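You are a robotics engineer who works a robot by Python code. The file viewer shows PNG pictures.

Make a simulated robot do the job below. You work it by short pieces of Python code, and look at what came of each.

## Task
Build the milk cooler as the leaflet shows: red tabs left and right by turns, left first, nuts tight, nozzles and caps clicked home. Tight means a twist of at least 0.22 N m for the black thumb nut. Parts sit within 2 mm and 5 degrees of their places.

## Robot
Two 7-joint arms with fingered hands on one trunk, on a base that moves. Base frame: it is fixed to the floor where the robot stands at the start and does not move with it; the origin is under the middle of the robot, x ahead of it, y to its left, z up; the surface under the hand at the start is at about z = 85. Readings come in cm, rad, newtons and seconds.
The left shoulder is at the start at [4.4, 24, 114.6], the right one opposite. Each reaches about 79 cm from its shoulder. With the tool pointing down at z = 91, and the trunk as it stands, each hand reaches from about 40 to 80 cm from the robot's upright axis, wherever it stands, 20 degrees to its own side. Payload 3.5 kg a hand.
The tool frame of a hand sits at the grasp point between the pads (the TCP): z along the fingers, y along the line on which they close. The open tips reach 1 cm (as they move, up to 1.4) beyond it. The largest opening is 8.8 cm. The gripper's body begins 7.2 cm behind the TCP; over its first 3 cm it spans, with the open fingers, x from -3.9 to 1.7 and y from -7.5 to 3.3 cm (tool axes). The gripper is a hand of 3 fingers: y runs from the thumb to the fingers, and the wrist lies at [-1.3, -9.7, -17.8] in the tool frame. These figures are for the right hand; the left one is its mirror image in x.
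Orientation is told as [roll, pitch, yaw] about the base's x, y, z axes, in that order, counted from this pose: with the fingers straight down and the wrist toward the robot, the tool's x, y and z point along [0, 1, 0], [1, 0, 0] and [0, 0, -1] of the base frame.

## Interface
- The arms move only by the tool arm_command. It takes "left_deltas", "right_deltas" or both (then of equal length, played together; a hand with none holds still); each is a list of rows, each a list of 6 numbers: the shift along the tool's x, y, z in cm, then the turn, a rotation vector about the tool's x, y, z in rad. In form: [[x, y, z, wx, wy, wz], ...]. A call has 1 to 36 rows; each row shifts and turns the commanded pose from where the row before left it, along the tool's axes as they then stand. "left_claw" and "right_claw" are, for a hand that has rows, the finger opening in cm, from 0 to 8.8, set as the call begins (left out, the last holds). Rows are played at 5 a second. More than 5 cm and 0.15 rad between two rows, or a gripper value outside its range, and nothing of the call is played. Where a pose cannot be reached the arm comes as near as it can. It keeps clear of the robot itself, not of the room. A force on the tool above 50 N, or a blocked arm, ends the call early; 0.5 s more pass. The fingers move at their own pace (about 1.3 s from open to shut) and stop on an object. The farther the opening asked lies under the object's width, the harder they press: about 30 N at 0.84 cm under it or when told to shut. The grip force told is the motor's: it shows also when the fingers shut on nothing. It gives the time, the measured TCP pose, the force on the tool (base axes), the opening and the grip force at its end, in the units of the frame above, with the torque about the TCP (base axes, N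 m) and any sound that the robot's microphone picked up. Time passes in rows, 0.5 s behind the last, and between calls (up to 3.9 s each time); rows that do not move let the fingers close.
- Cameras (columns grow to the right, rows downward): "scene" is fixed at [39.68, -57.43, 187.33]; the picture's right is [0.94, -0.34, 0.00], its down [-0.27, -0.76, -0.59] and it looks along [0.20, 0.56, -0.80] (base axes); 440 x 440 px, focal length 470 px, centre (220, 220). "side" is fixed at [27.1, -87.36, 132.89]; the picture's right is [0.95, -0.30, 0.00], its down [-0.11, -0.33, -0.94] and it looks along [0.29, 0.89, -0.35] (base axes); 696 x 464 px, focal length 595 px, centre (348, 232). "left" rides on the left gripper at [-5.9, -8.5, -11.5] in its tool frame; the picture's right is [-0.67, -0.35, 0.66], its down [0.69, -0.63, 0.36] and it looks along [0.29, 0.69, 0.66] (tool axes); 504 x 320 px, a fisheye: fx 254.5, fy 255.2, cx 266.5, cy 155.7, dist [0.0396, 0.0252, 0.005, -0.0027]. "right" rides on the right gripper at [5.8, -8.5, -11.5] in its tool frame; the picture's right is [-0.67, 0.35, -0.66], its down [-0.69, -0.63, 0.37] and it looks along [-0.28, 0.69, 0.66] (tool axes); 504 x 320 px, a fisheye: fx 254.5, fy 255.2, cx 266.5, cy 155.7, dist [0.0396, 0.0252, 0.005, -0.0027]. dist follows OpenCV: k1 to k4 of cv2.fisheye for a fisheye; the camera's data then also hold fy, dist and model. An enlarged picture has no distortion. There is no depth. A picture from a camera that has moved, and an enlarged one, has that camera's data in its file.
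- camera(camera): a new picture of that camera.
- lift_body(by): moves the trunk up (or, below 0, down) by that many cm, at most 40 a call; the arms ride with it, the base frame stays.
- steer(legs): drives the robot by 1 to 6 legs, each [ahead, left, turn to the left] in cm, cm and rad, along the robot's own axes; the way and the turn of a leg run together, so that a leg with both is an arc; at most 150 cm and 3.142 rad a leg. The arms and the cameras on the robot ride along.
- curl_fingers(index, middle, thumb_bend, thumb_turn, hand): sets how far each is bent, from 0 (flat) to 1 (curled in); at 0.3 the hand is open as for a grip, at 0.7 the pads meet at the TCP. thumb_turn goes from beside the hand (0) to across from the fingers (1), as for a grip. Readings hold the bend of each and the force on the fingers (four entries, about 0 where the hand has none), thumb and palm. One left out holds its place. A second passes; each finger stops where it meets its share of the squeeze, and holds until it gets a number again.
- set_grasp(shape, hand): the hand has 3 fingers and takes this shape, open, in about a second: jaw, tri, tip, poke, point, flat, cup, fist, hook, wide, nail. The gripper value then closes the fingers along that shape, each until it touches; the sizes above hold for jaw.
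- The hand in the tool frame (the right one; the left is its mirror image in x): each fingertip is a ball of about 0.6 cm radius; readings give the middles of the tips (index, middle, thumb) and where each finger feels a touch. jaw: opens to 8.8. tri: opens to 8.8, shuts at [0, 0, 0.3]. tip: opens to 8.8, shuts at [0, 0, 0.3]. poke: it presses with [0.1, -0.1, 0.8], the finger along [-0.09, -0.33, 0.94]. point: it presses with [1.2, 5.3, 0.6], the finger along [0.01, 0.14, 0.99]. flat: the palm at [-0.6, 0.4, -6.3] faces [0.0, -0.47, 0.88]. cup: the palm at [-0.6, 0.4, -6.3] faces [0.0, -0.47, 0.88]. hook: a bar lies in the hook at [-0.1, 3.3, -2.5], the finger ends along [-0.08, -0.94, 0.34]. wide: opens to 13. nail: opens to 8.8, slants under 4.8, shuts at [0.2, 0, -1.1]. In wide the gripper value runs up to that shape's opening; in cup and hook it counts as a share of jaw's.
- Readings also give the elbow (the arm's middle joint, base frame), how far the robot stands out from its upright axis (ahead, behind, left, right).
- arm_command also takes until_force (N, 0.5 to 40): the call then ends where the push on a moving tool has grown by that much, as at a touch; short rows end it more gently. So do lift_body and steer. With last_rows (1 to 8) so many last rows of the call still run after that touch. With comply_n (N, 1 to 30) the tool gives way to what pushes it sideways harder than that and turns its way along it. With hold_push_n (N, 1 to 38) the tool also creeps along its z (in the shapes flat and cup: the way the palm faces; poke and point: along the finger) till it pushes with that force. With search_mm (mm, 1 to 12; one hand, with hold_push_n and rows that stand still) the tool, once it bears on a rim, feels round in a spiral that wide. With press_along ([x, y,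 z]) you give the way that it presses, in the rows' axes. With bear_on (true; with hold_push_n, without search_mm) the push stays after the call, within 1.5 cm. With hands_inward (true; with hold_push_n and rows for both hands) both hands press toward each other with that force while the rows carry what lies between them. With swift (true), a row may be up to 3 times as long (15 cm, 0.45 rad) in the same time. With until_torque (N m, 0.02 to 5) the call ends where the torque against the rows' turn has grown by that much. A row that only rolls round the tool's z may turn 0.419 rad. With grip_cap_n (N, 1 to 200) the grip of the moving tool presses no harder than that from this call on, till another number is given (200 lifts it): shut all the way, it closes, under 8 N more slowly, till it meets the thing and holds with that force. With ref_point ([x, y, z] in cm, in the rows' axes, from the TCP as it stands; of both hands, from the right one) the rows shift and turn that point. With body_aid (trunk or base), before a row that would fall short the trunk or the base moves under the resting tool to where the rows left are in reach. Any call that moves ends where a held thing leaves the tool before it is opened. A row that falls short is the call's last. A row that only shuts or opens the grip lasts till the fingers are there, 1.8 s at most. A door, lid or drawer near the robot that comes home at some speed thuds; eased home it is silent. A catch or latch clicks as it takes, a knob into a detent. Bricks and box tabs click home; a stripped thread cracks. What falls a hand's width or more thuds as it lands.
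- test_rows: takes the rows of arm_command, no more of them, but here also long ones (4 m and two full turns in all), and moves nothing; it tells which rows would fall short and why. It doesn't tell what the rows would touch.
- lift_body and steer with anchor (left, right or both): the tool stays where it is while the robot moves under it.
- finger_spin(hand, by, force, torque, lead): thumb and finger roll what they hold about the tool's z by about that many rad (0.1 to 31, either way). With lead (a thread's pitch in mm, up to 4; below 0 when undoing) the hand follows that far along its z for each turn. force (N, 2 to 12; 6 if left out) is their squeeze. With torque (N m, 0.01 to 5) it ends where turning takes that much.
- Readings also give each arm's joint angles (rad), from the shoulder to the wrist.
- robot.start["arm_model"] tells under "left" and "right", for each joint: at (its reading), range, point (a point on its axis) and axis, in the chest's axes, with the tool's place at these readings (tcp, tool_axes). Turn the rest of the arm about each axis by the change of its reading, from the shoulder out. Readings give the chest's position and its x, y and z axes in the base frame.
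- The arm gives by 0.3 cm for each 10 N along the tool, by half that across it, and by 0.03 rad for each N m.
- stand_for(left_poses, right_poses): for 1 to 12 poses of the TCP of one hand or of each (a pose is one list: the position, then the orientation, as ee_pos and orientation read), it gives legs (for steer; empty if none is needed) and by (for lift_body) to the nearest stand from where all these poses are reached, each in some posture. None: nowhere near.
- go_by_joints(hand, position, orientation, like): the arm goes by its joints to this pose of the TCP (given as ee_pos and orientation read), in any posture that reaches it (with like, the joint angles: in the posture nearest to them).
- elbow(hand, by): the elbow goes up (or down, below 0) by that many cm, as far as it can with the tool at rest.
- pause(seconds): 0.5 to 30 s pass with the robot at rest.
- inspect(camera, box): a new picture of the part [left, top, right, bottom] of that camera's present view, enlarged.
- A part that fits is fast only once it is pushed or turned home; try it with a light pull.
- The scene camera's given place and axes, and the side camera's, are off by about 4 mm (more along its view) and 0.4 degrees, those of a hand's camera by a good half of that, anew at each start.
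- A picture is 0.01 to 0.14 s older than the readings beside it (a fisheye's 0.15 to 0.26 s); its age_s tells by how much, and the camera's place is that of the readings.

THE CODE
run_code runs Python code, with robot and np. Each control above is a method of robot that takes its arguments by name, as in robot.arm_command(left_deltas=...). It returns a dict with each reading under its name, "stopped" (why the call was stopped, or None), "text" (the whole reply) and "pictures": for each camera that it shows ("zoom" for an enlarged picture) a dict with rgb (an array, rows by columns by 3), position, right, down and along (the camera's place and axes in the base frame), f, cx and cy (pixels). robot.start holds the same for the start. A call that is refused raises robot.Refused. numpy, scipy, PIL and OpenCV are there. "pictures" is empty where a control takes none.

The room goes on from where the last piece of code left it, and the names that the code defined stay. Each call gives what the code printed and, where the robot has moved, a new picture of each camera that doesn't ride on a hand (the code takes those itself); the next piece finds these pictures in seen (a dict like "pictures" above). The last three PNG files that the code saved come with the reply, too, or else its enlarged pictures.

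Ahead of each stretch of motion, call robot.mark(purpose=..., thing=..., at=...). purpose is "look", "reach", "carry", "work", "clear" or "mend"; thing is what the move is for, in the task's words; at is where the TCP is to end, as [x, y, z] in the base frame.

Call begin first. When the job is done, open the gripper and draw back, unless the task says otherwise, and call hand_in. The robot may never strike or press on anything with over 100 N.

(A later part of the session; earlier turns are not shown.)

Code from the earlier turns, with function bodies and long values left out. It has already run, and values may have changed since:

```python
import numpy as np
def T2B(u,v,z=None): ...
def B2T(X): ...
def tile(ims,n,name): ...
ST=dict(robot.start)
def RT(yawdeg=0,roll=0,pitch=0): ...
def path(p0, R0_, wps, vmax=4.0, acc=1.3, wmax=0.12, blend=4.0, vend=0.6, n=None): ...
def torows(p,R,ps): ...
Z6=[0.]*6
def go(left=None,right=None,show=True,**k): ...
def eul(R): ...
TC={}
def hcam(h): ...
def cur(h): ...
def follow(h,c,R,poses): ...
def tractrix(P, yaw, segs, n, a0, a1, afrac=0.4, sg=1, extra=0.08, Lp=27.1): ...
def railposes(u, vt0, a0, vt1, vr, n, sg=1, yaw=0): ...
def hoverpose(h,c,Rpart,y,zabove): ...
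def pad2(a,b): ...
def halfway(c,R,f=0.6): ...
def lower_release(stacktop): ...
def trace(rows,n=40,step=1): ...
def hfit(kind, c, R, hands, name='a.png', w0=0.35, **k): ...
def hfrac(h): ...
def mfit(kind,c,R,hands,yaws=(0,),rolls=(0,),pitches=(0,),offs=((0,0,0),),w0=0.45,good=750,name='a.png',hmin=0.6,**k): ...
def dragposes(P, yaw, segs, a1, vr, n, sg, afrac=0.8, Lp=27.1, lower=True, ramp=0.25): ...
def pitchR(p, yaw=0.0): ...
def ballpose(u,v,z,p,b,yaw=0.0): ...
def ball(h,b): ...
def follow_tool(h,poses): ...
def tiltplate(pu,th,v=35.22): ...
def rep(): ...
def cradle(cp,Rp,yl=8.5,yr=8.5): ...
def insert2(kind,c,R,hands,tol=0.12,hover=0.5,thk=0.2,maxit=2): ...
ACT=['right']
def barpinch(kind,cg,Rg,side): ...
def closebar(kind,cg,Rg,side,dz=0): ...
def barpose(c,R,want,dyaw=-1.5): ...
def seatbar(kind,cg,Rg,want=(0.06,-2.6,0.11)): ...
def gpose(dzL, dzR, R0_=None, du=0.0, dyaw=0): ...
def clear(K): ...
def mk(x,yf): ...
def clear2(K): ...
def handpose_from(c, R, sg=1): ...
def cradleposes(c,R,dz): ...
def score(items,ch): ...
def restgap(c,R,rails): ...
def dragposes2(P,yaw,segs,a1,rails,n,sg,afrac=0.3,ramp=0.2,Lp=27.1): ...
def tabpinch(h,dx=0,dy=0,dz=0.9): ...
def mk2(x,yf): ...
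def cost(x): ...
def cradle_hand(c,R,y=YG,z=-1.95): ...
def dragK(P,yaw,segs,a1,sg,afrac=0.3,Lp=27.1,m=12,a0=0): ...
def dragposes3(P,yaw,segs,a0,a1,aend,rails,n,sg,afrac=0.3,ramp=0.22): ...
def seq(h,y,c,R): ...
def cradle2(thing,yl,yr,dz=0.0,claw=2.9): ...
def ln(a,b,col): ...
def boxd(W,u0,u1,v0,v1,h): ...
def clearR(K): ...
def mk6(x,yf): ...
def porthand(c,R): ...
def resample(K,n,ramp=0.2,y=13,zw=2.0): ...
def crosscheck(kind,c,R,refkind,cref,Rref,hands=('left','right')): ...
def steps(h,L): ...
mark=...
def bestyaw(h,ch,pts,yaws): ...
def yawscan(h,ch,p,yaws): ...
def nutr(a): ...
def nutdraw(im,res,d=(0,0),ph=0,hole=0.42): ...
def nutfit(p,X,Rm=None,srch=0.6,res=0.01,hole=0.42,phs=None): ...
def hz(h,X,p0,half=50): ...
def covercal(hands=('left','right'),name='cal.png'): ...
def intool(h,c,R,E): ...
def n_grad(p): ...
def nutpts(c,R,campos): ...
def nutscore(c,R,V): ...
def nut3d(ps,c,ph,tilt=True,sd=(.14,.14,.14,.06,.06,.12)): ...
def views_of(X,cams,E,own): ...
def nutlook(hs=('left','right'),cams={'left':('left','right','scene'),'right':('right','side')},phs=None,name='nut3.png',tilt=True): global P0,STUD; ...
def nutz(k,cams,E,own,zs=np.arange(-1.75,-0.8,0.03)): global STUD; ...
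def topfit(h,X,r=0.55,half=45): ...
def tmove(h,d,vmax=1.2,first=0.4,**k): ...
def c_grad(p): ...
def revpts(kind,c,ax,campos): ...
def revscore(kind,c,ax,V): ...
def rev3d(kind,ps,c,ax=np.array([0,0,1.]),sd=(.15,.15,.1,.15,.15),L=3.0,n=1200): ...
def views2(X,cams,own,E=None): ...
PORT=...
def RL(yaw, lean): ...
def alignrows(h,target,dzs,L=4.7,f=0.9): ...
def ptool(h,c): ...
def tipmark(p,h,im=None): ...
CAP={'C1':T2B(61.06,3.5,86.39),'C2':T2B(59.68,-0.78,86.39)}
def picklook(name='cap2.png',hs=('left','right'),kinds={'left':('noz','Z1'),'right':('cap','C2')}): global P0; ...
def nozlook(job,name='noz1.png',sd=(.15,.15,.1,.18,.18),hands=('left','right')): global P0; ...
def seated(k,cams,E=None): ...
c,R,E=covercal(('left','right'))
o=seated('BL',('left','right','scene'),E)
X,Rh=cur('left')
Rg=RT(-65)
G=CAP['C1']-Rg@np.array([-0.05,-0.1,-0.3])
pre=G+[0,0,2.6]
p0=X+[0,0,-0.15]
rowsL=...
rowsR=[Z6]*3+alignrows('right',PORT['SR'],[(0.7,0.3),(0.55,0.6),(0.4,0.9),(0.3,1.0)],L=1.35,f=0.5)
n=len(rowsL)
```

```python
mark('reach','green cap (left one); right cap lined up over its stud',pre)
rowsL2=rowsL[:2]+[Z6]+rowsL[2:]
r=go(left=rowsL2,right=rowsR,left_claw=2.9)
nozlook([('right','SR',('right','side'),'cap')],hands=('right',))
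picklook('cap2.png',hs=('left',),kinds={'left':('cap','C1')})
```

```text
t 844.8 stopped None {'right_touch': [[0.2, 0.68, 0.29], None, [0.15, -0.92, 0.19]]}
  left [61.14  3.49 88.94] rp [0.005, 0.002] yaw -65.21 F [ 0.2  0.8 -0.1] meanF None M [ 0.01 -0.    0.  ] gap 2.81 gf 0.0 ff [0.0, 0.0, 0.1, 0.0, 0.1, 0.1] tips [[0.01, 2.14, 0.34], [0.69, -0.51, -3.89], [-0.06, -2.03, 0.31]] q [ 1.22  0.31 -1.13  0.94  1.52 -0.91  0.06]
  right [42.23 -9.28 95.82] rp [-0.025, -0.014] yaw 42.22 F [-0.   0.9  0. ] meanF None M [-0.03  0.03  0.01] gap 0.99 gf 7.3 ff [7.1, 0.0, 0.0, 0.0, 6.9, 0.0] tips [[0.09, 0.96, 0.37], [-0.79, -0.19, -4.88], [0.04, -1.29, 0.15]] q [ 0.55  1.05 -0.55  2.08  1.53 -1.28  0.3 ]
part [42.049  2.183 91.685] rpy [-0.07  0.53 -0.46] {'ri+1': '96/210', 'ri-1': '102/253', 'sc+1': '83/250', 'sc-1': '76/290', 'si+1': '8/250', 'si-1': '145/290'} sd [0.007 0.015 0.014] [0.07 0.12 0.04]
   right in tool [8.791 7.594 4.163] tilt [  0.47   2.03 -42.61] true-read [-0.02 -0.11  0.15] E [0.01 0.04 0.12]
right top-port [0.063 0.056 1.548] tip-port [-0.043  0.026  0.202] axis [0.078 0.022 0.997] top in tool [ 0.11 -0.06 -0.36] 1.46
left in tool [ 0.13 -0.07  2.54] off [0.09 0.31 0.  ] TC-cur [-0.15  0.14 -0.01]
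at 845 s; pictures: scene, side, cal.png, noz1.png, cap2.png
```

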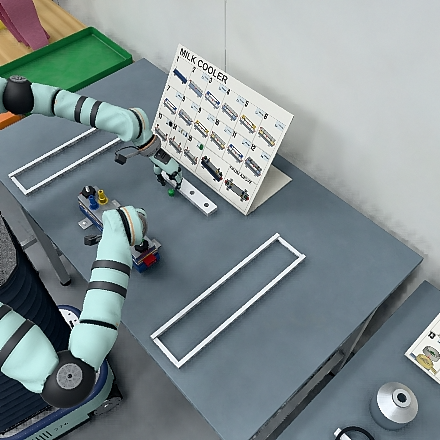

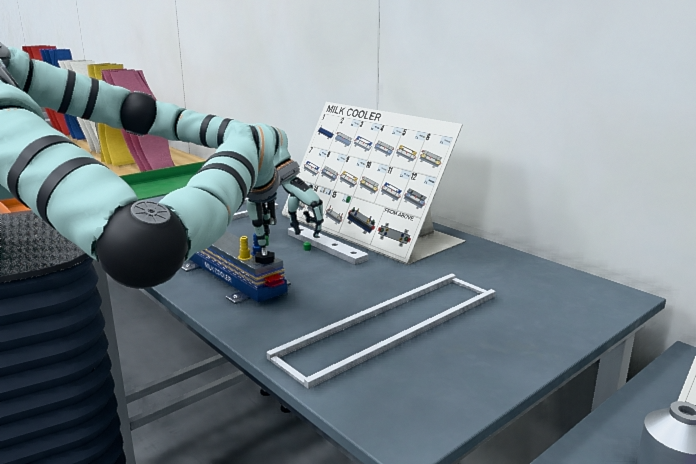

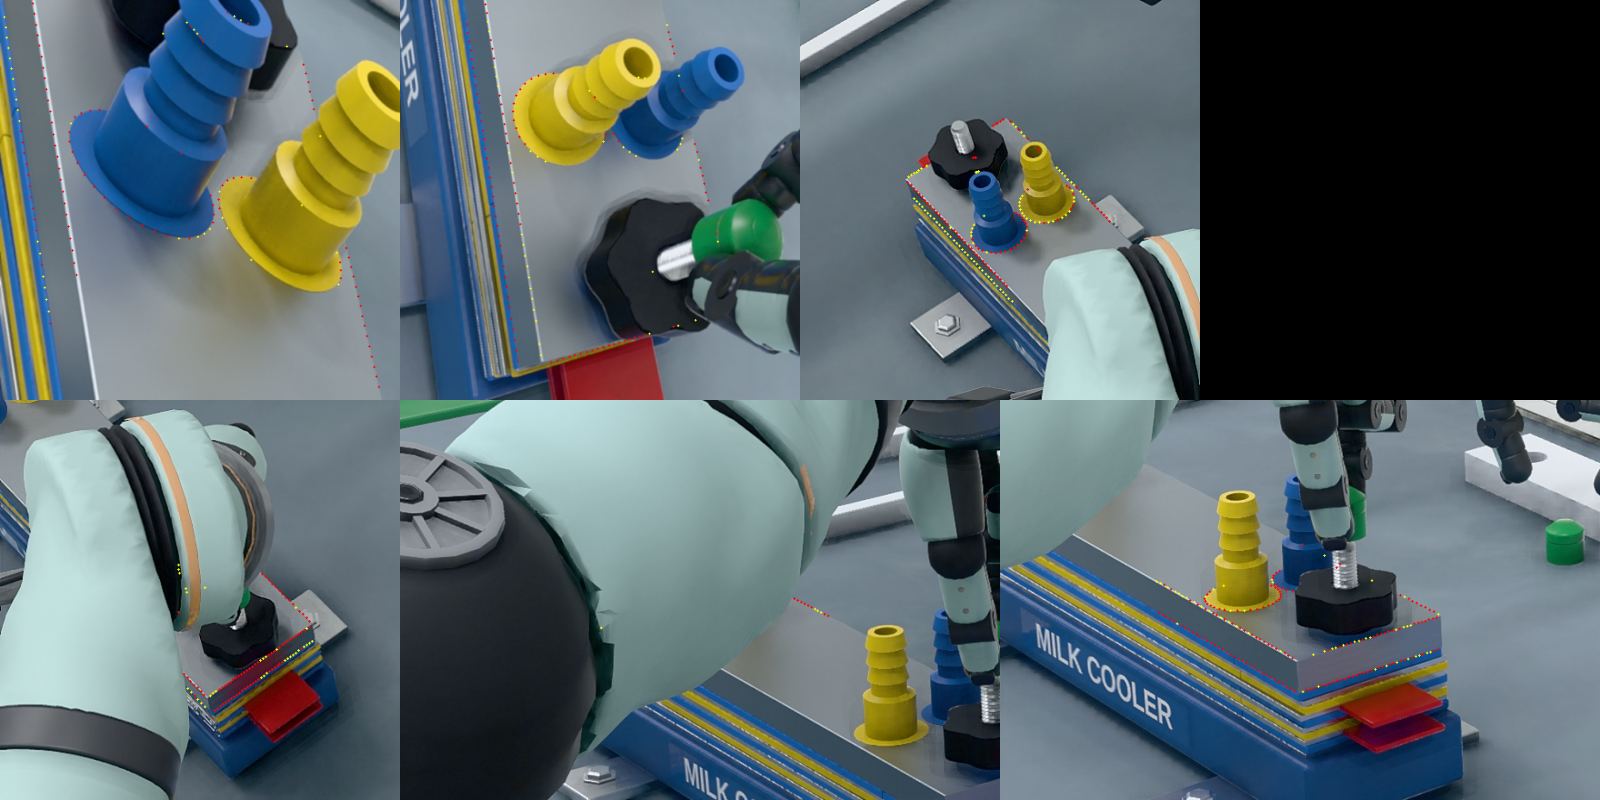

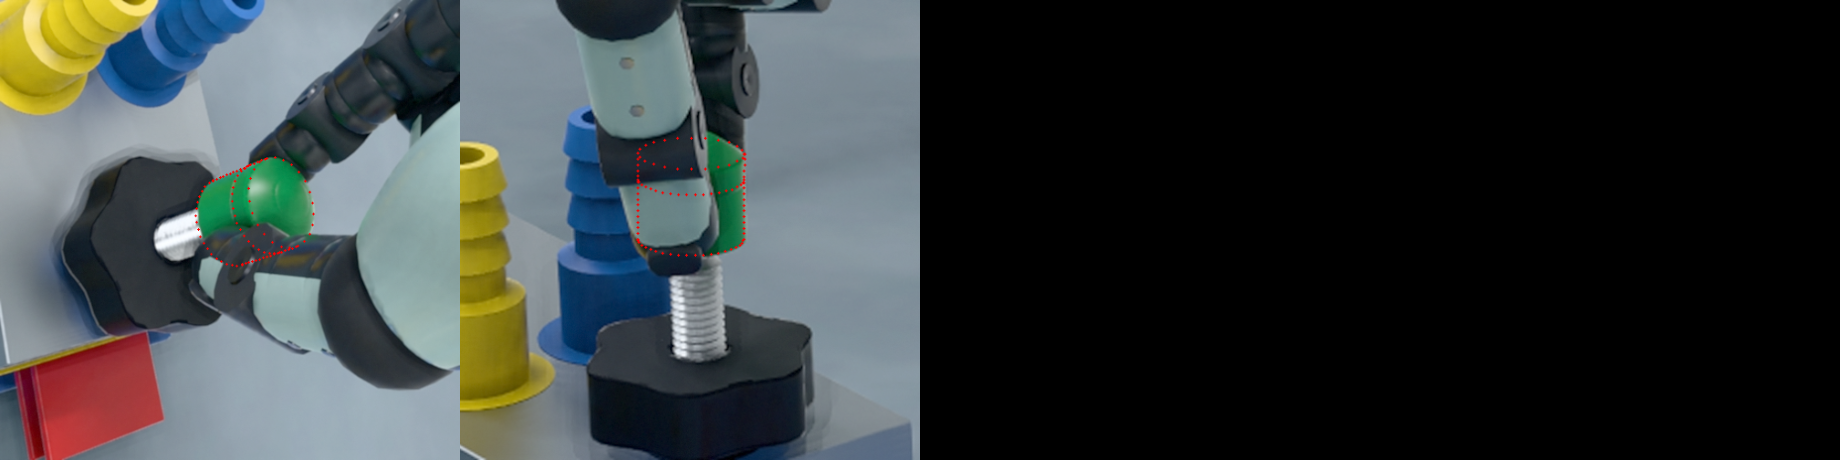

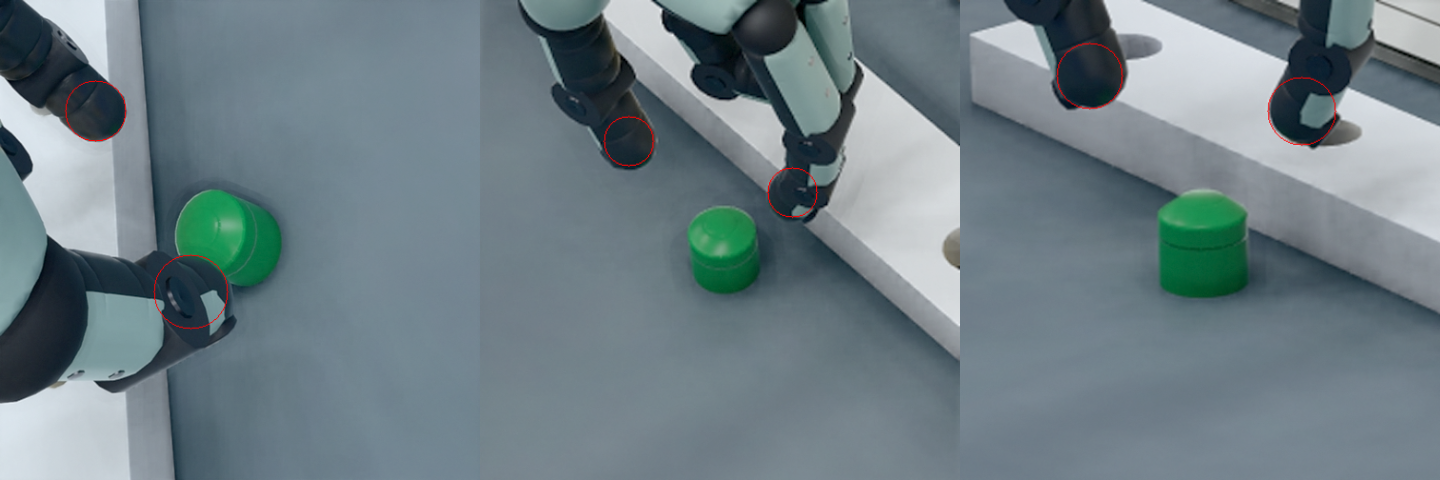

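```python
for i in range(2): picklook('cap2.png',hs=('left',),kinds={'left':('cap','C1')})
print(B2T(TC['left'][0]),B2T(cur('left')[0]))
# compare with fixed cameras
X0=CAP['C1'];Xc,a2,o,s=rev3d('cap',views2(X0,('left','scene','side'),'left'),X0,sd=(.15,.15,.05,.02,.02),L=1.3);print(B2T(Xc).round(2),ptool('left',Xc).round(2),s);tile(o,3,'c1.png')
```

```text
left in tool [ 0.13 -0.07  2.54] off [0.09 0.3  0.  ] TC-cur [-0.15  0.14 -0.01]
left in tool [ 0.13 -0.07  2.54] off [0.09 0.3  0.  ] TC-cur [-0.15  0.14 -0.01]
[61.05699754  3.67648657 88.93285114] [61.14234419  3.48891776 88.94      ]
[61.09  3.55 86.38] [-0.03  0.14  2.55] 2.312135973331344
at 845 s; pictures: cap2.png, c1.png
```

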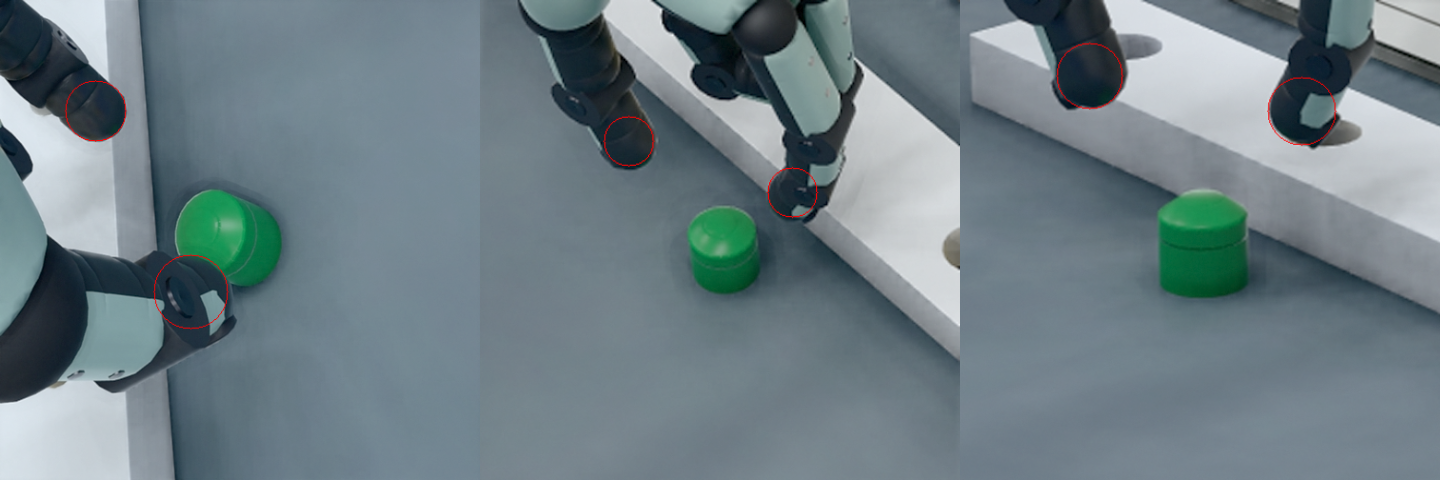

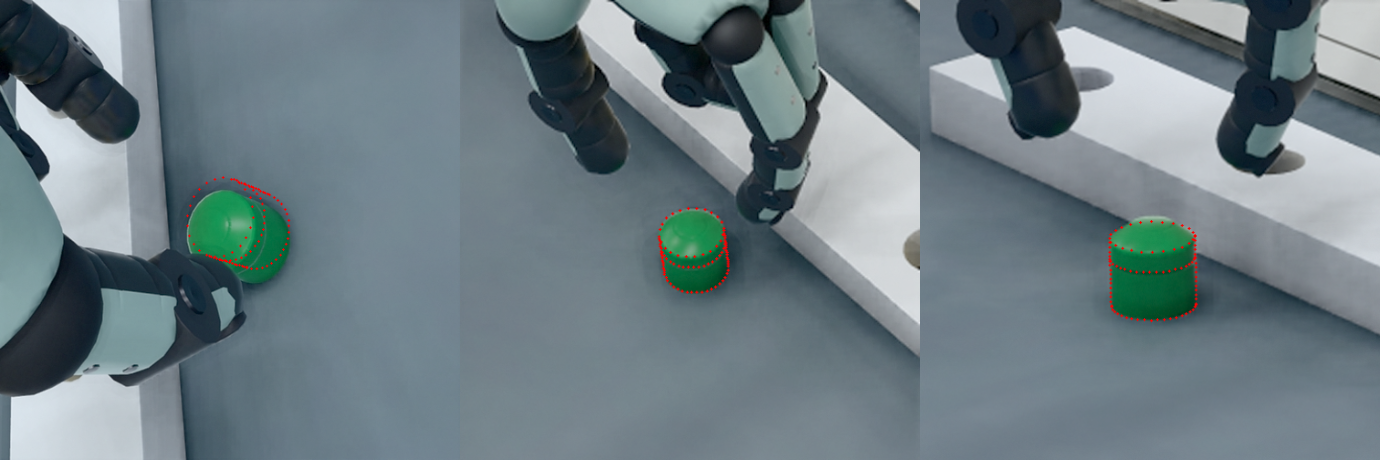

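```python
ST.pop('heard',None)
rowsL=tmove('left',(0.1,0.0,2.75),vmax=0.6,first=0.3)
rowsR=steps('right',[(0.04,-0.03,-0.05),(0.04,-0.03,-0.15),(0.04,-0.03,-0.3),(0.04,-0.03,-0.45),(0.04,-0.03,-0.6)])
print(len(rowsL))
rowsR=[Z6]*max(0,len(rowsL)-len(rowsR))+rowsR
mark('carry','green cap onto the right stud; left hand reaches the other cap',cur('right')[0]-[0,0,0.6])
r=go(left=rowsL+[Z6]*2,right=rowsR+[Z6]*2,until_force=5)
nozlook([('right','SR',('right','side'),'cap')],hands=('right',))
picklook('cap2.png',hs=('left',),kinds={'left':('cap','C1')})
```

```text
5
t 846.6 stopped None {'right_touch': [[0.15, 0.65, 0.26], None, [0.08, -0.89, 0.18]]}
  left [61.32  3.65 86.2 ] rp [0.005, 0.002] yaw -65.21 F [-0.  -0.3  0.7] meanF [ 0.12  0.33 -0.23] M [0.01 0.01 0.02] gap 2.81 gf 0.1 ff [0.1, 0.1, 0.1, 0.0, 0.1, 0.0] tips [[0.01, 2.14, 0.34], [0.69, -0.51, -3.89], [-0.06, -2.03, 0.31]] q [ 1.18  0.26 -1.12  0.83  1.52 -0.86 -0.04]
  right [42.37 -9.5  95.49] rp [-0.025, -0.014] yaw 42.22 F [-0.3 -0.1 -1.2] meanF [0.37 0.13 0.02] M [ 0.01 -0.    0.  ] gap 1.04 gf 7.6 ff [7.1, 0.0, 0.0, 0.0, 6.9, 0.1] tips [[0.09, 0.96, 0.37], [-0.79, -0.19, -4.88], [0.04, -1.29, 0.15]] q [ 0.54  1.04 -0.55  2.07  1.52 -1.27  0.29]
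part [42.042  2.183 91.687] rpy [-0.03  1.06 -0.42] {'ri+1': '104/192', 'ri-1': '122/253', 'sc+1': '92/250', 'sc-1': '64/290', 'si+1': '1/250', 'si-1': '146/290'} sd [0.007 0.016 0.016] [0.07 0.12 0.04]
   right in tool [8.809 7.646 3.591] tilt [  0.51   2.59 -42.64] true-read [-0.16  0.06 -0.09] E [ 0.02  0.2  -0.05]
right top-port [0.08  0.014 0.985] tip-port [-0.052 -0.018 -0.358] axis [0.098 0.024 0.995] top in tool [ 0.11 -0.03 -0.37] 1.45
left in tool [-0.13 -0.1  -0.34] off [0.03 0.24 0.  ] TC-cur [-0.09  0.03 -0.15]
at 847 s; pictures: scene, side, cal.png, noz1.png, cap2.png
```

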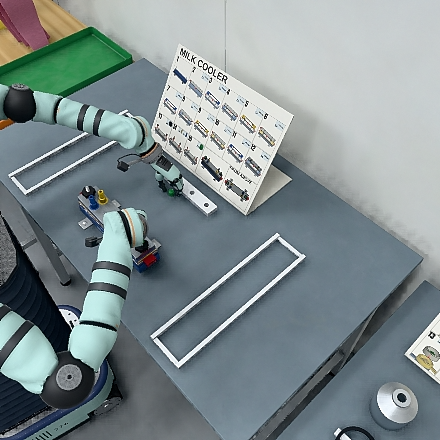

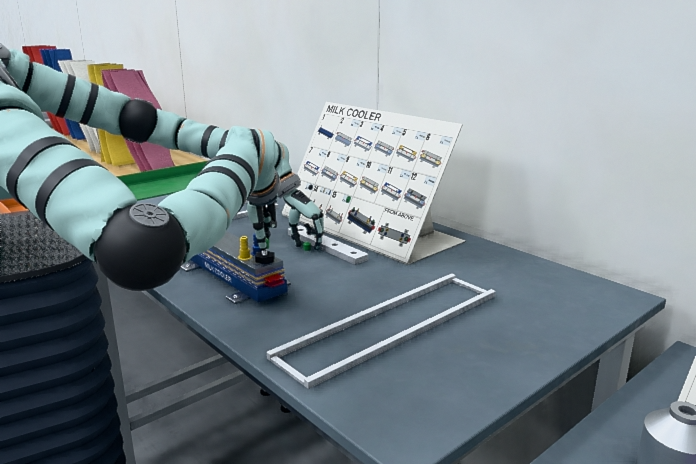

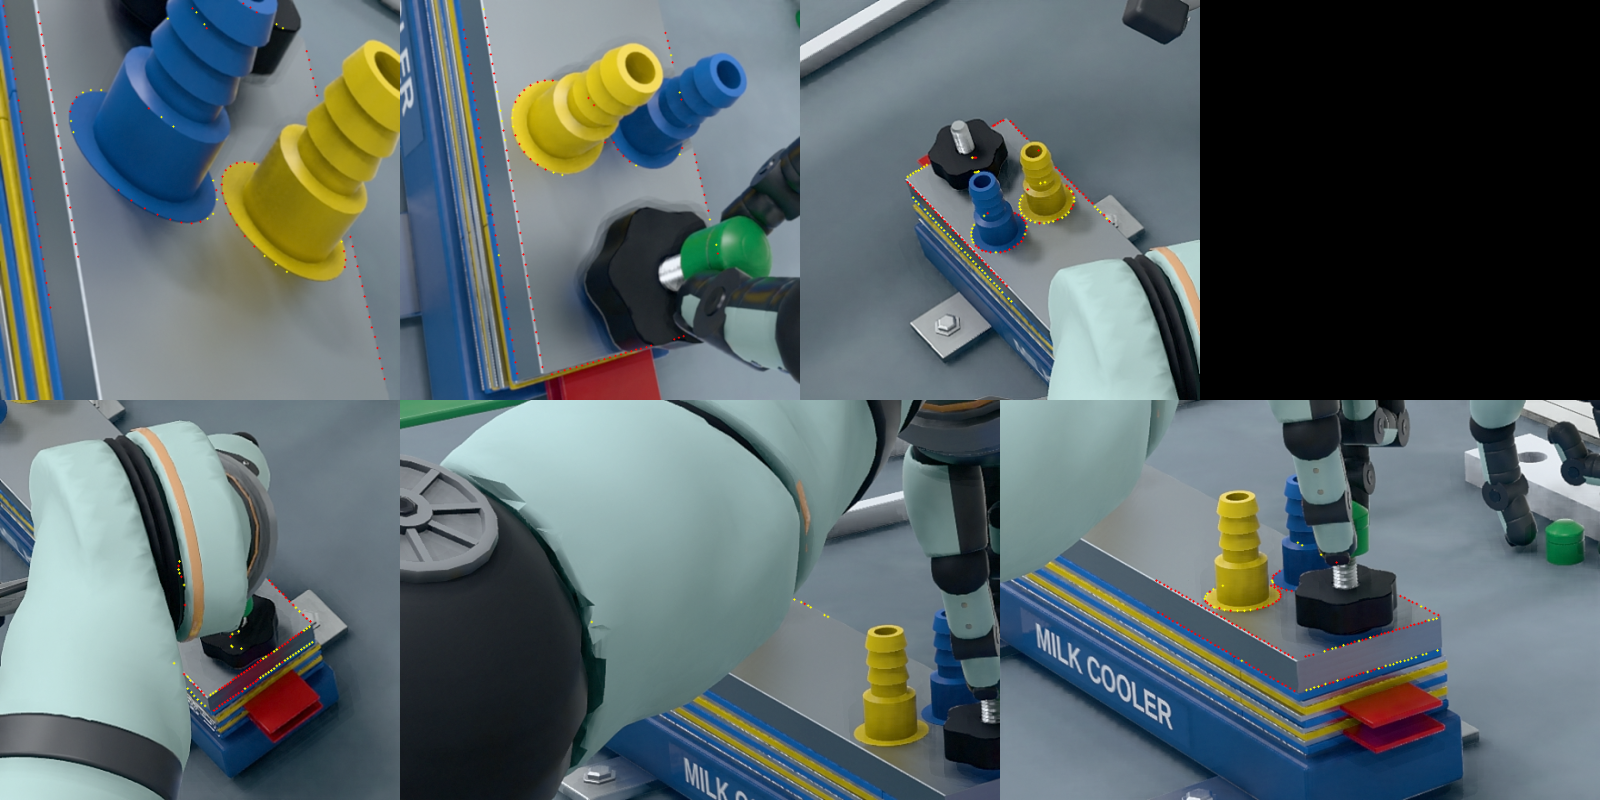

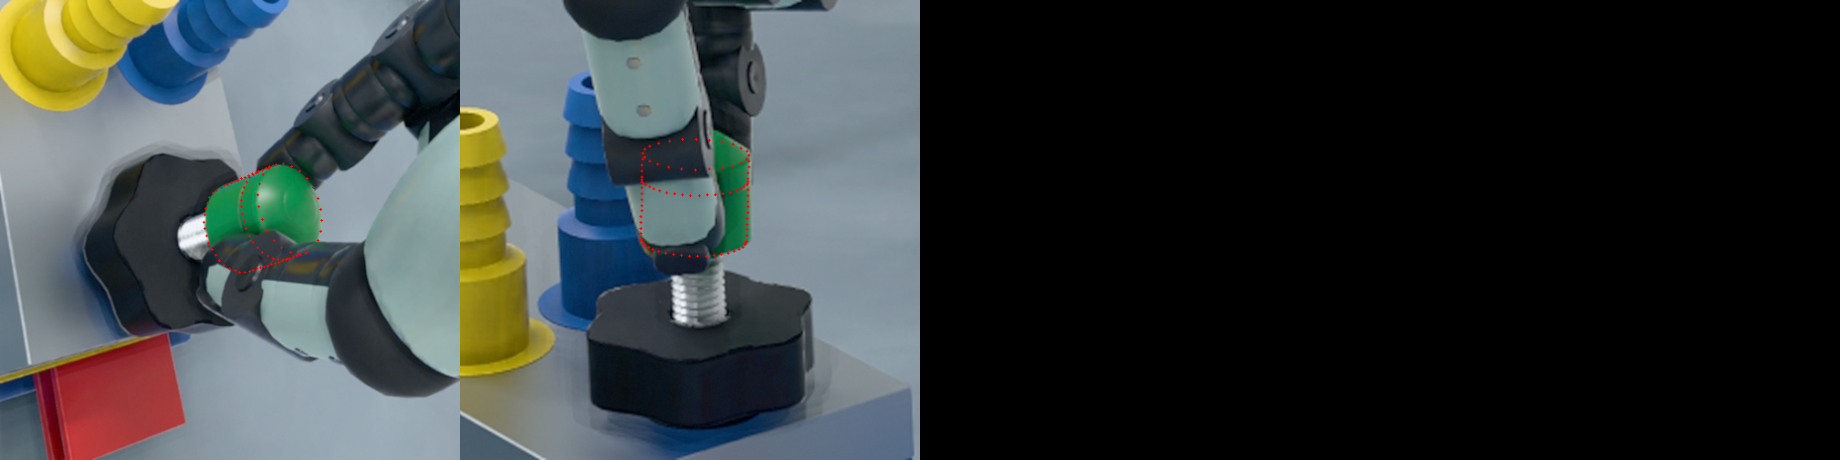

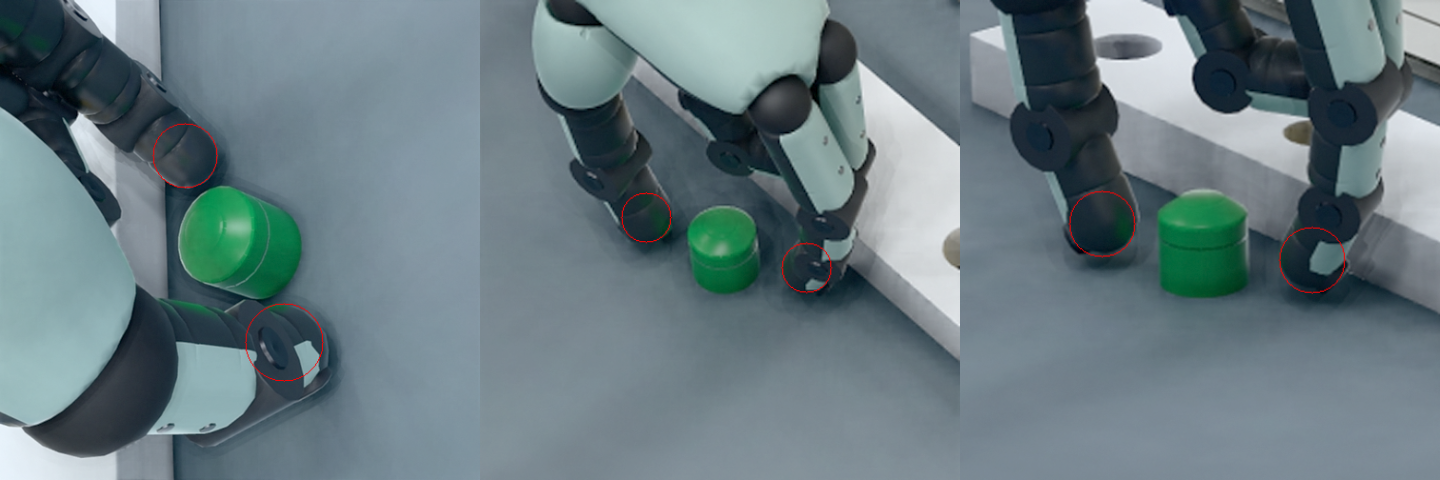

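```python
ST.pop('heard',None)
rowsR=steps('right',[(0,0,-0.15*i) for i in range(1,6)])+[Z6]*3
mark('work','green cap: press home on the right stud; left hand pinches the other cap',cur('right')[0]-[0,0,0.5])
r=go(left=[[-0.03,0,0,0,0,0]]+[Z6]*7,right=rowsR,left_claw=0,grip_cap_n=7)
nozlook([('right','SR',('right','side'),'cap')],hands=('right',))
picklook('cap2.png',hs=('left',),kinds={'left':('cap','C1')})
```

```text
t 848.5 stopped None {'left_touch': [[-0.09, 0.77, 0.24], None, [-0.11, -0.75, 0.11]], 'right_touch': [[0.19, 0.63, 0.31], None, [0.15, -0.94, 0.14]]}
  left [61.29  3.68 86.21] rp [0.005, 0.0] yaw -65.21 F [ 0.9 -1.3  0.1] meanF [-0.01 -0.06  0.21] M [-0.01  0.01 -0.03] gap 1.16 gf 7.4 ff [6.9, 0.0, 0.0, 0.0, 6.7, 0.1] tips [[0.04, 1.13, 0.26], [0.72, -0.32, -4.62], [0.02, -1.18, 0.25]] q [ 1.18  0.25 -1.12  0.83  1.53 -0.86 -0.04]
  right [42.49 -9.46 94.83] rp [-0.026, -0.015] yaw 42.33 F [-0.7  0.1  5.8] meanF [-0.13  0.28  5.3 ] M [0.03 0.03 0.  ] gap 0.96 gf 6.7 ff [6.9, 0.0, 0.1, 0.1, 6.9, 0.1] tips [[0.1, 0.92, 0.37], [-0.79, -0.19, -4.88], [0.2, -1.18, 0.22]] q [ 0.53  1.03 -0.56  2.06  1.5  -1.25  0.28]
part [42.046  2.18  91.688] rpy [-0.06  0.62 -0.43] {'ri+1': '94/175', 'ri-1': '87/253', 'sc+1': '88/250', 'sc-1': '76/290', 'si+1': '5/250', 'si-1': '144/290'} sd [0.007 0.015 0.015] [0.07 0.13 0.04]
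   right in tool [8.804 7.587 3.012] tilt [  0.47   2.18 -42.59] true-read [-0.24  0.05 -0.01] E [-0.02  0.21  0.03]
right top-port [0.11  0.074 0.492] tip-port [-0.027  0.029 -0.85 ] axis [0.101 0.033 0.994] top in tool [ 0.13 -0.03 -0.45] 1.464
left in tool [-0.11  0.08 -0.33] off [0.08 0.12 0.  ] TC-cur [-0.1   0.02 -0.15]
at 849 s; pictures: scene, side, cal.png, noz1.png, cap2.png
```

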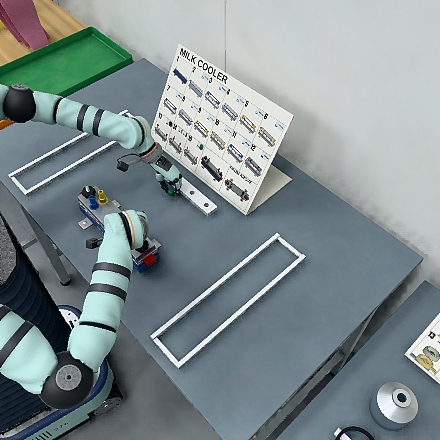

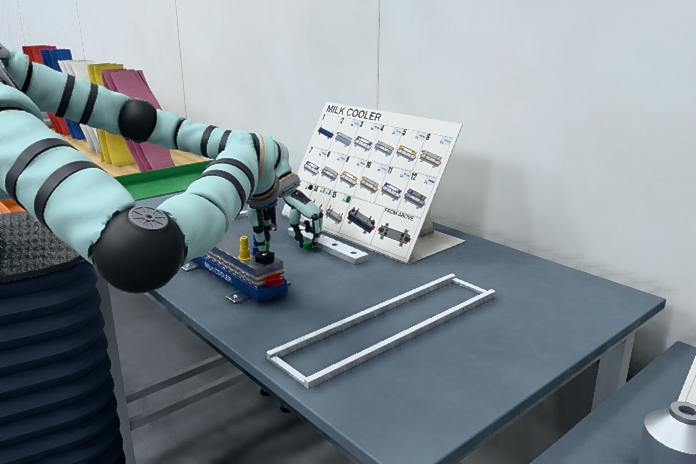

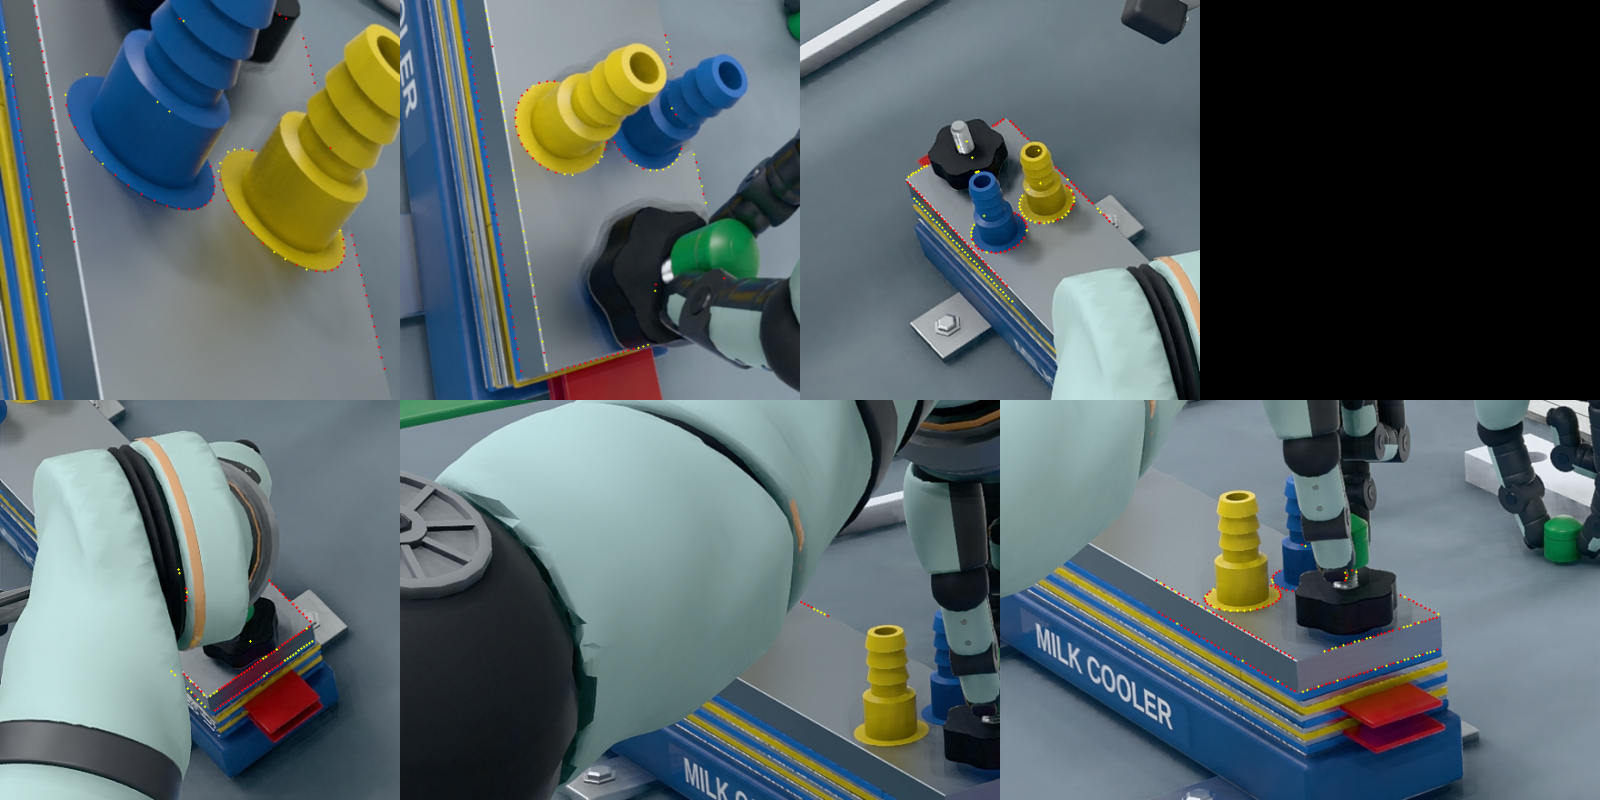

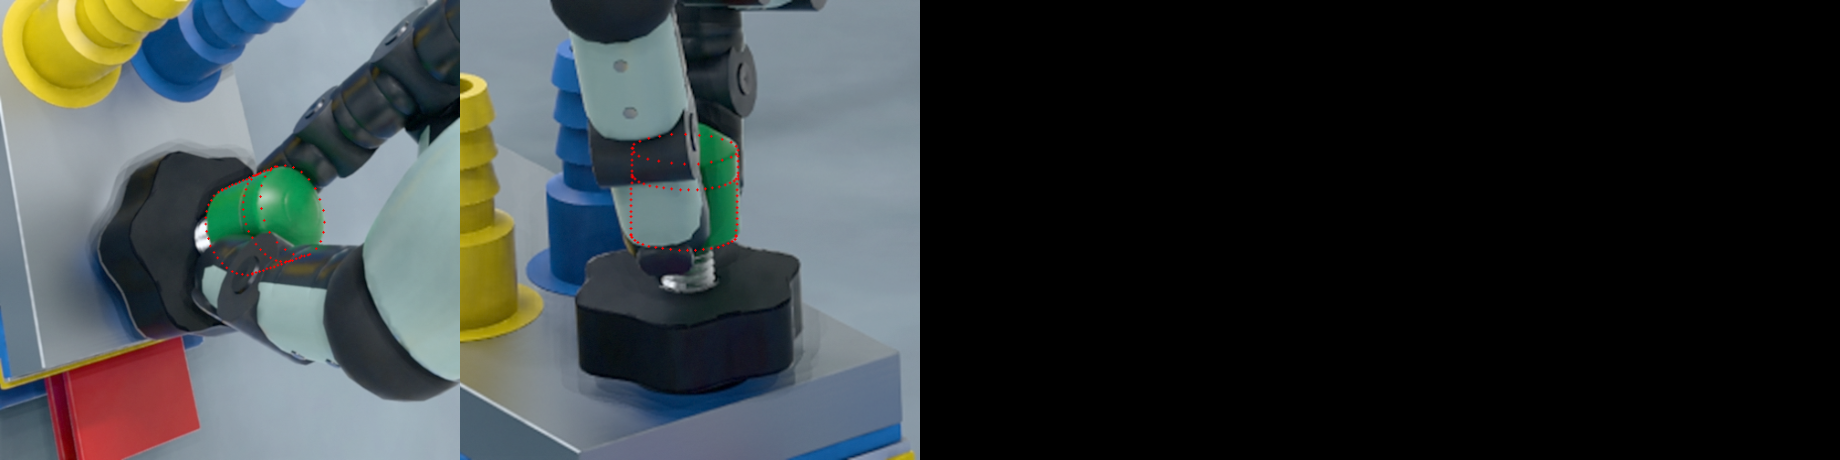

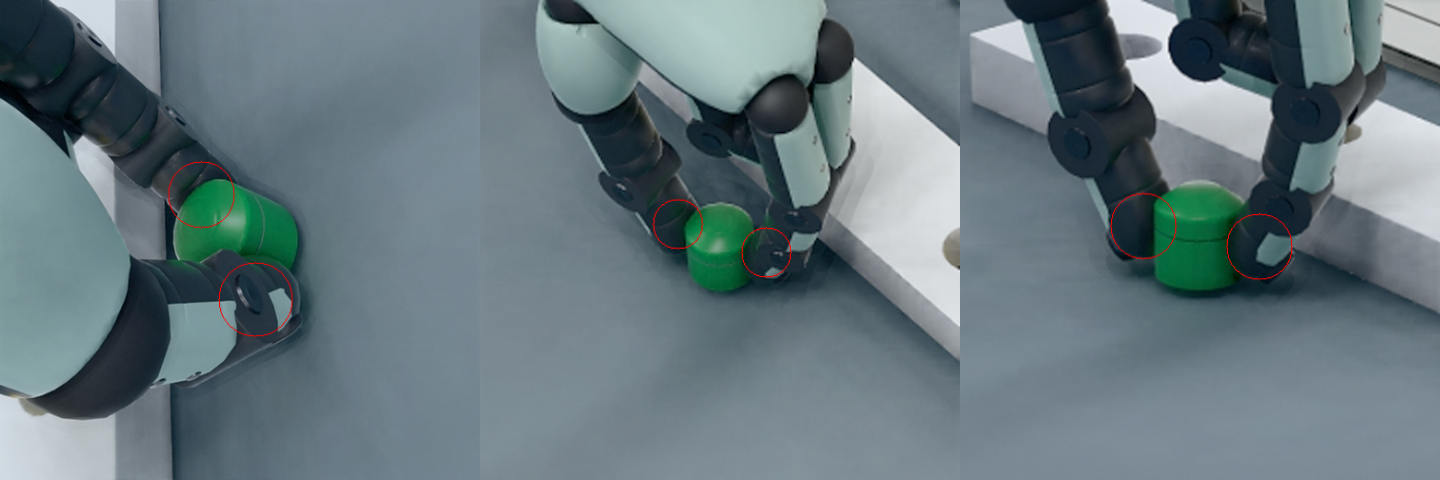

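```python
ST.pop('heard',None)
mark('work','green cap: press home on the right stud',cur('right')[0]-[0,0,0.3])
r=go(right=[Z6]+steps('right',[(0,0,-0.13*i) for i in range(1,5)])+[Z6]*3,right_claw=0,grip_cap_n=12,until_force=10)
nozlook([('right','SR',('right','side'),'cap')],hands=('right',))
```

```text
t 850.3 stopped None {'left_touch': [[-0.15, 0.77, 0.23], None, [-0.05, -0.83, 0.12]], 'right_touch': [[0.08, 0.49, 0.23], None, [0.1, -0.98, 0.15]], 'heard': 'snap'}
  left [61.19  3.49 86.33] rp [0.005, 0.0] yaw -65.21 F [ 0.1 -0.  -0.1] meanF [0.36 0.26 0.09] M [-0.02  0.01 -0.03] gap 1.16 gf 7.2 ff [6.8, 0.1, 0.0, 0.1, 6.6, 0.1] tips [[0.04, 1.13, 0.26], [0.72, -0.17, -4.95], [0.02, -1.18, 0.25]] q [ 1.18  0.25 -1.12  0.83  1.53 -0.86 -0.04]
  right [42.44 -9.32 94.48] rp [-0.024, -0.015] yaw 42.16 F [-2.   0.5  8.6] meanF [-1.74  0.56  9.82] M [-0.01  0.   -0.02] gap 1.01 gf 11.8 ff [12.4, 0.0, 0.0, 0.1, 13.4, 0.0] tips [[0.09, 0.77, 0.25], [-0.79, -0.19, -4.88], [0.06, -1.28, 0.1]] q [ 0.52  1.03 -0.56  2.05  1.5  -1.25  0.27]
part [42.05   2.179 91.694] rpy [-0.06  0.22 -0.46] {'ri+1': '92/174', 'ri-1': '94/253', 'sc+1': '79/250', 'sc-1': '82/290', 'si+1': '8/250', 'si-1': '126/290'} sd [0.007 0.015 0.015] [0.07 0.13 0.04]
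   right in tool [8.745 7.525 2.766] tilt [  0.26   1.83 -42.69] true-read [-0.17 -0.02  0.05] E [-0.04  0.09  0.04]
right top-port [0.052 0.046 0.402] tip-port [ 0.002  0.033 -0.947] axis [0.037 0.009 0.999] top in tool [ 0.11 -0.15 -0.65] 1.465
at 850 s; pictures: scene, side, cal.png, noz1.png
```

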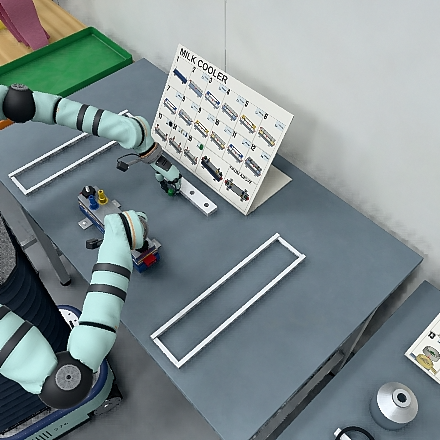

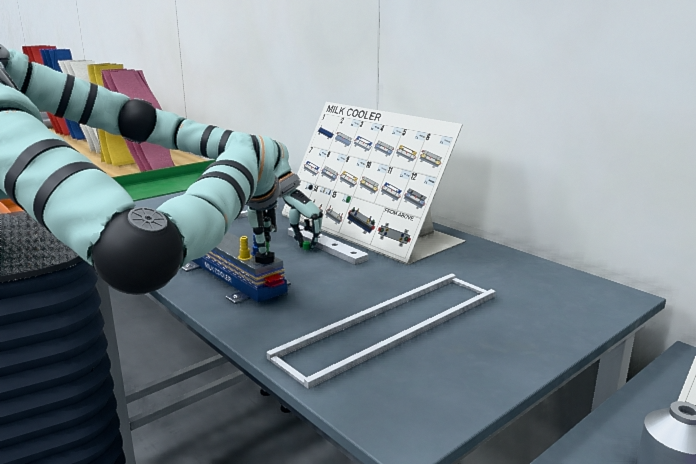

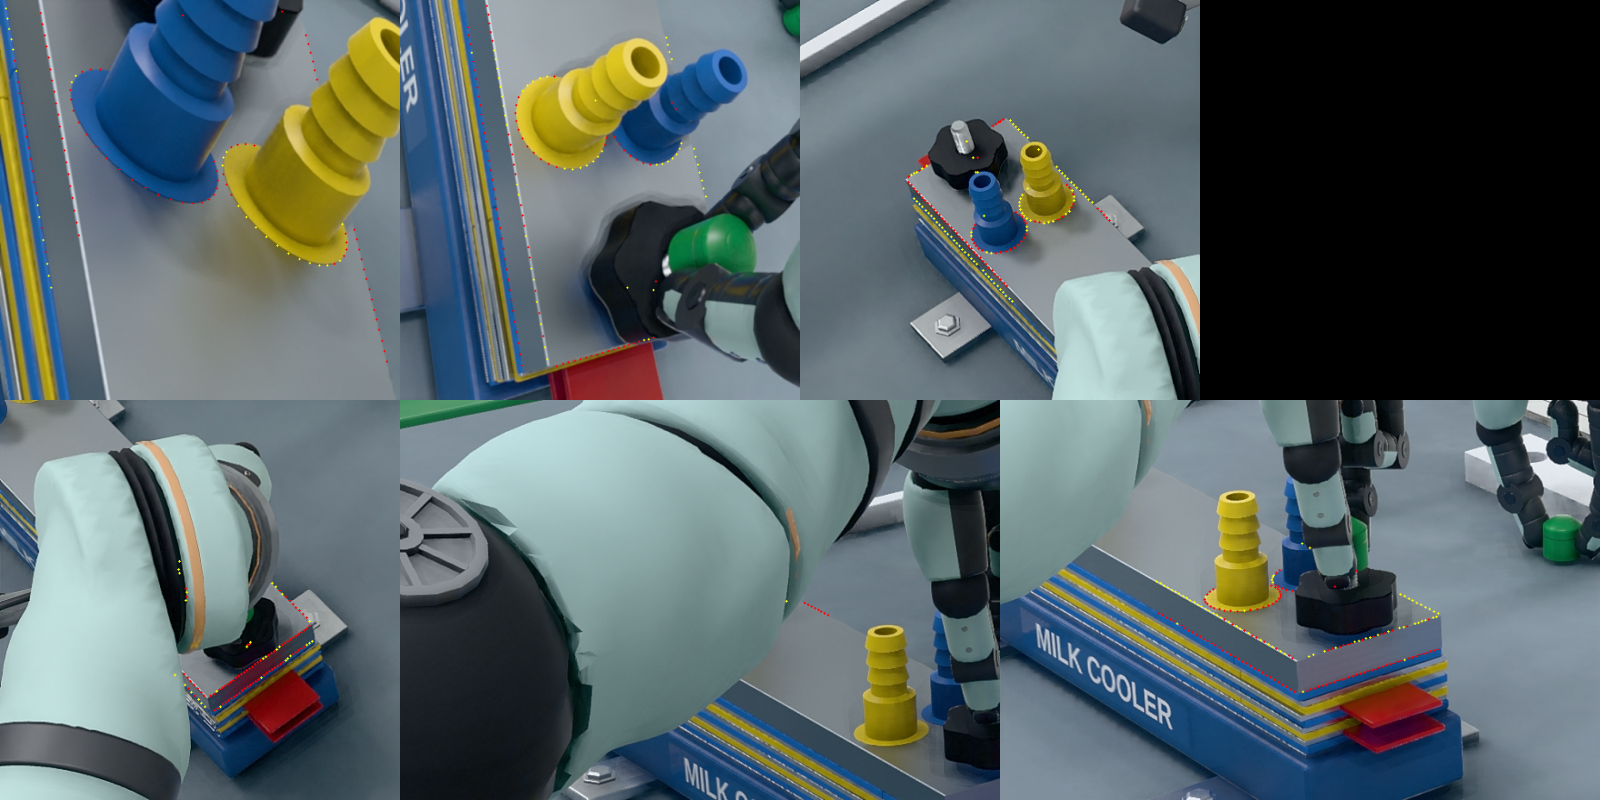

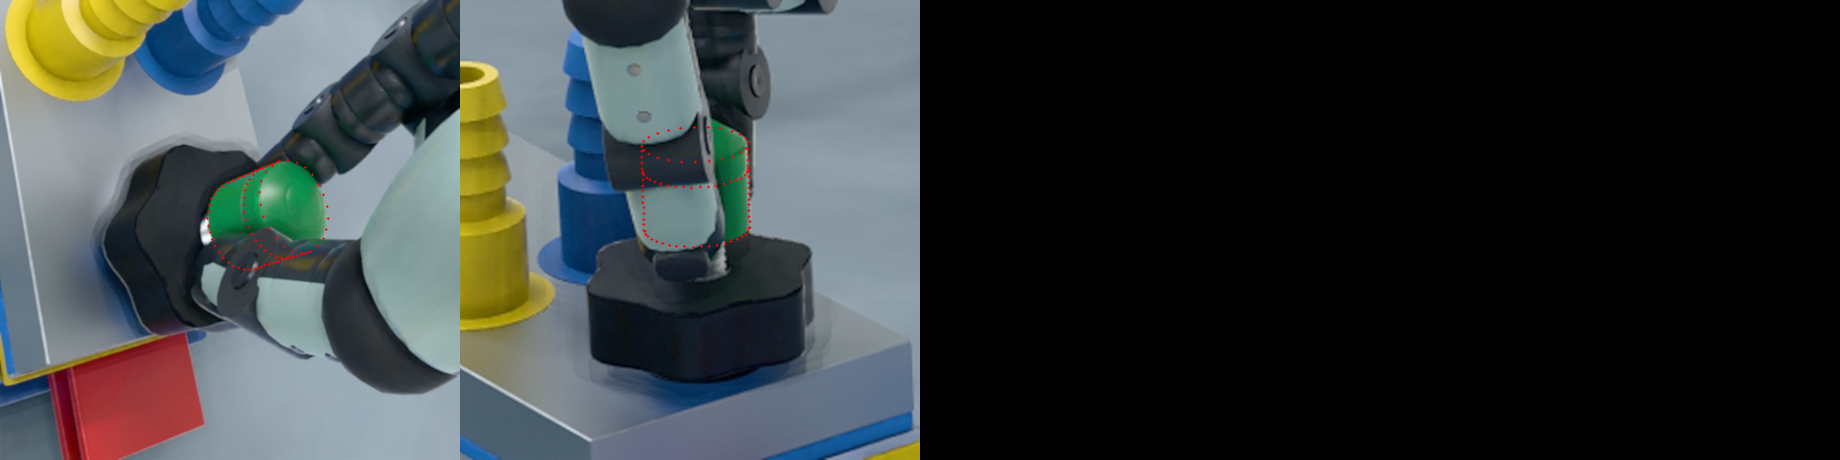

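```python
ST.pop('heard',None)
mark('work','green cap (right): light pull check',cur('right')[0]+[0,0,0.25])
r=go(right=steps('right',[(-0.02,0,0.25),(-0.04,0,0.48),(-0.05,0,0.6)])+[Z6]*3)
nozlook([('right','SR',('right','side'),'cap')],hands=('right',))
```

```text
t 851.7 stopped None {'left_touch': [[-0.05, 0.82, 0.21], None, [-0.08, -0.72, 0.12]], 'right_touch': [[0.12, 0.62, 0.19], None, [0.11, -0.95, 0.2]]}
  left [61.26  3.5  86.14] rp [0.005, 0.002] yaw -65.21 F [0.4 0.1 0.3] meanF [0.23 0.1  0.09] M [ 0.01  0.02 -0.02] gap 1.16 gf 7.4 ff [6.7, 0.0, 0.0, 0.0, 6.7, 0.1] tips [[0.04, 1.13, 0.26], [0.72, -0.17, -4.95], [0.02, -1.18, 0.25]] q [ 1.18  0.26 -1.12  0.83  1.52 -0.86 -0.04]
  right [42.39 -9.38 94.77] rp [-0.024, -0.013] yaw 42.16 F [0.6 1.1 0.4] meanF [-0.4   0.83 -0.17] M [-0.    0.02  0.02] gap 0.98 gf 11.9 ff [12.3, 0.1, 0.0, 0.0, 12.0, 0.0] tips [[0.09, 0.77, 0.25], [-0.79, -0.19, -4.88], [0.12, -1.23, 0.35]] q [ 0.53  1.03 -0.56  2.06  1.5  -1.25  0.28]
part [42.043  2.182 91.691] rpy [-0.03  0.9  -0.44] {'ri+1': '95/179', 'ri-1': '116/253', 'sc+1': '87/250', 'sc-1': '68/290', 'si+1': '3/250', 'si-1': '146/290'} sd [0.007 0.016 0.015] [0.07 0.12 0.04]
   right in tool [8.706 7.544 2.929] tilt [  0.53   2.46 -42.6 ] true-read [-0.17  0.07 -0.03] E [-0.06  0.2   0.06]
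right top-port [-0.008  0.047  0.436] tip-port [-0.03   0.063 -0.913] axis [ 0.016 -0.011  1.   ] top in tool [ 0.09 -0.18 -0.47] 1.511
at 852 s; pictures: scene, side, cal.png, noz1.png
```

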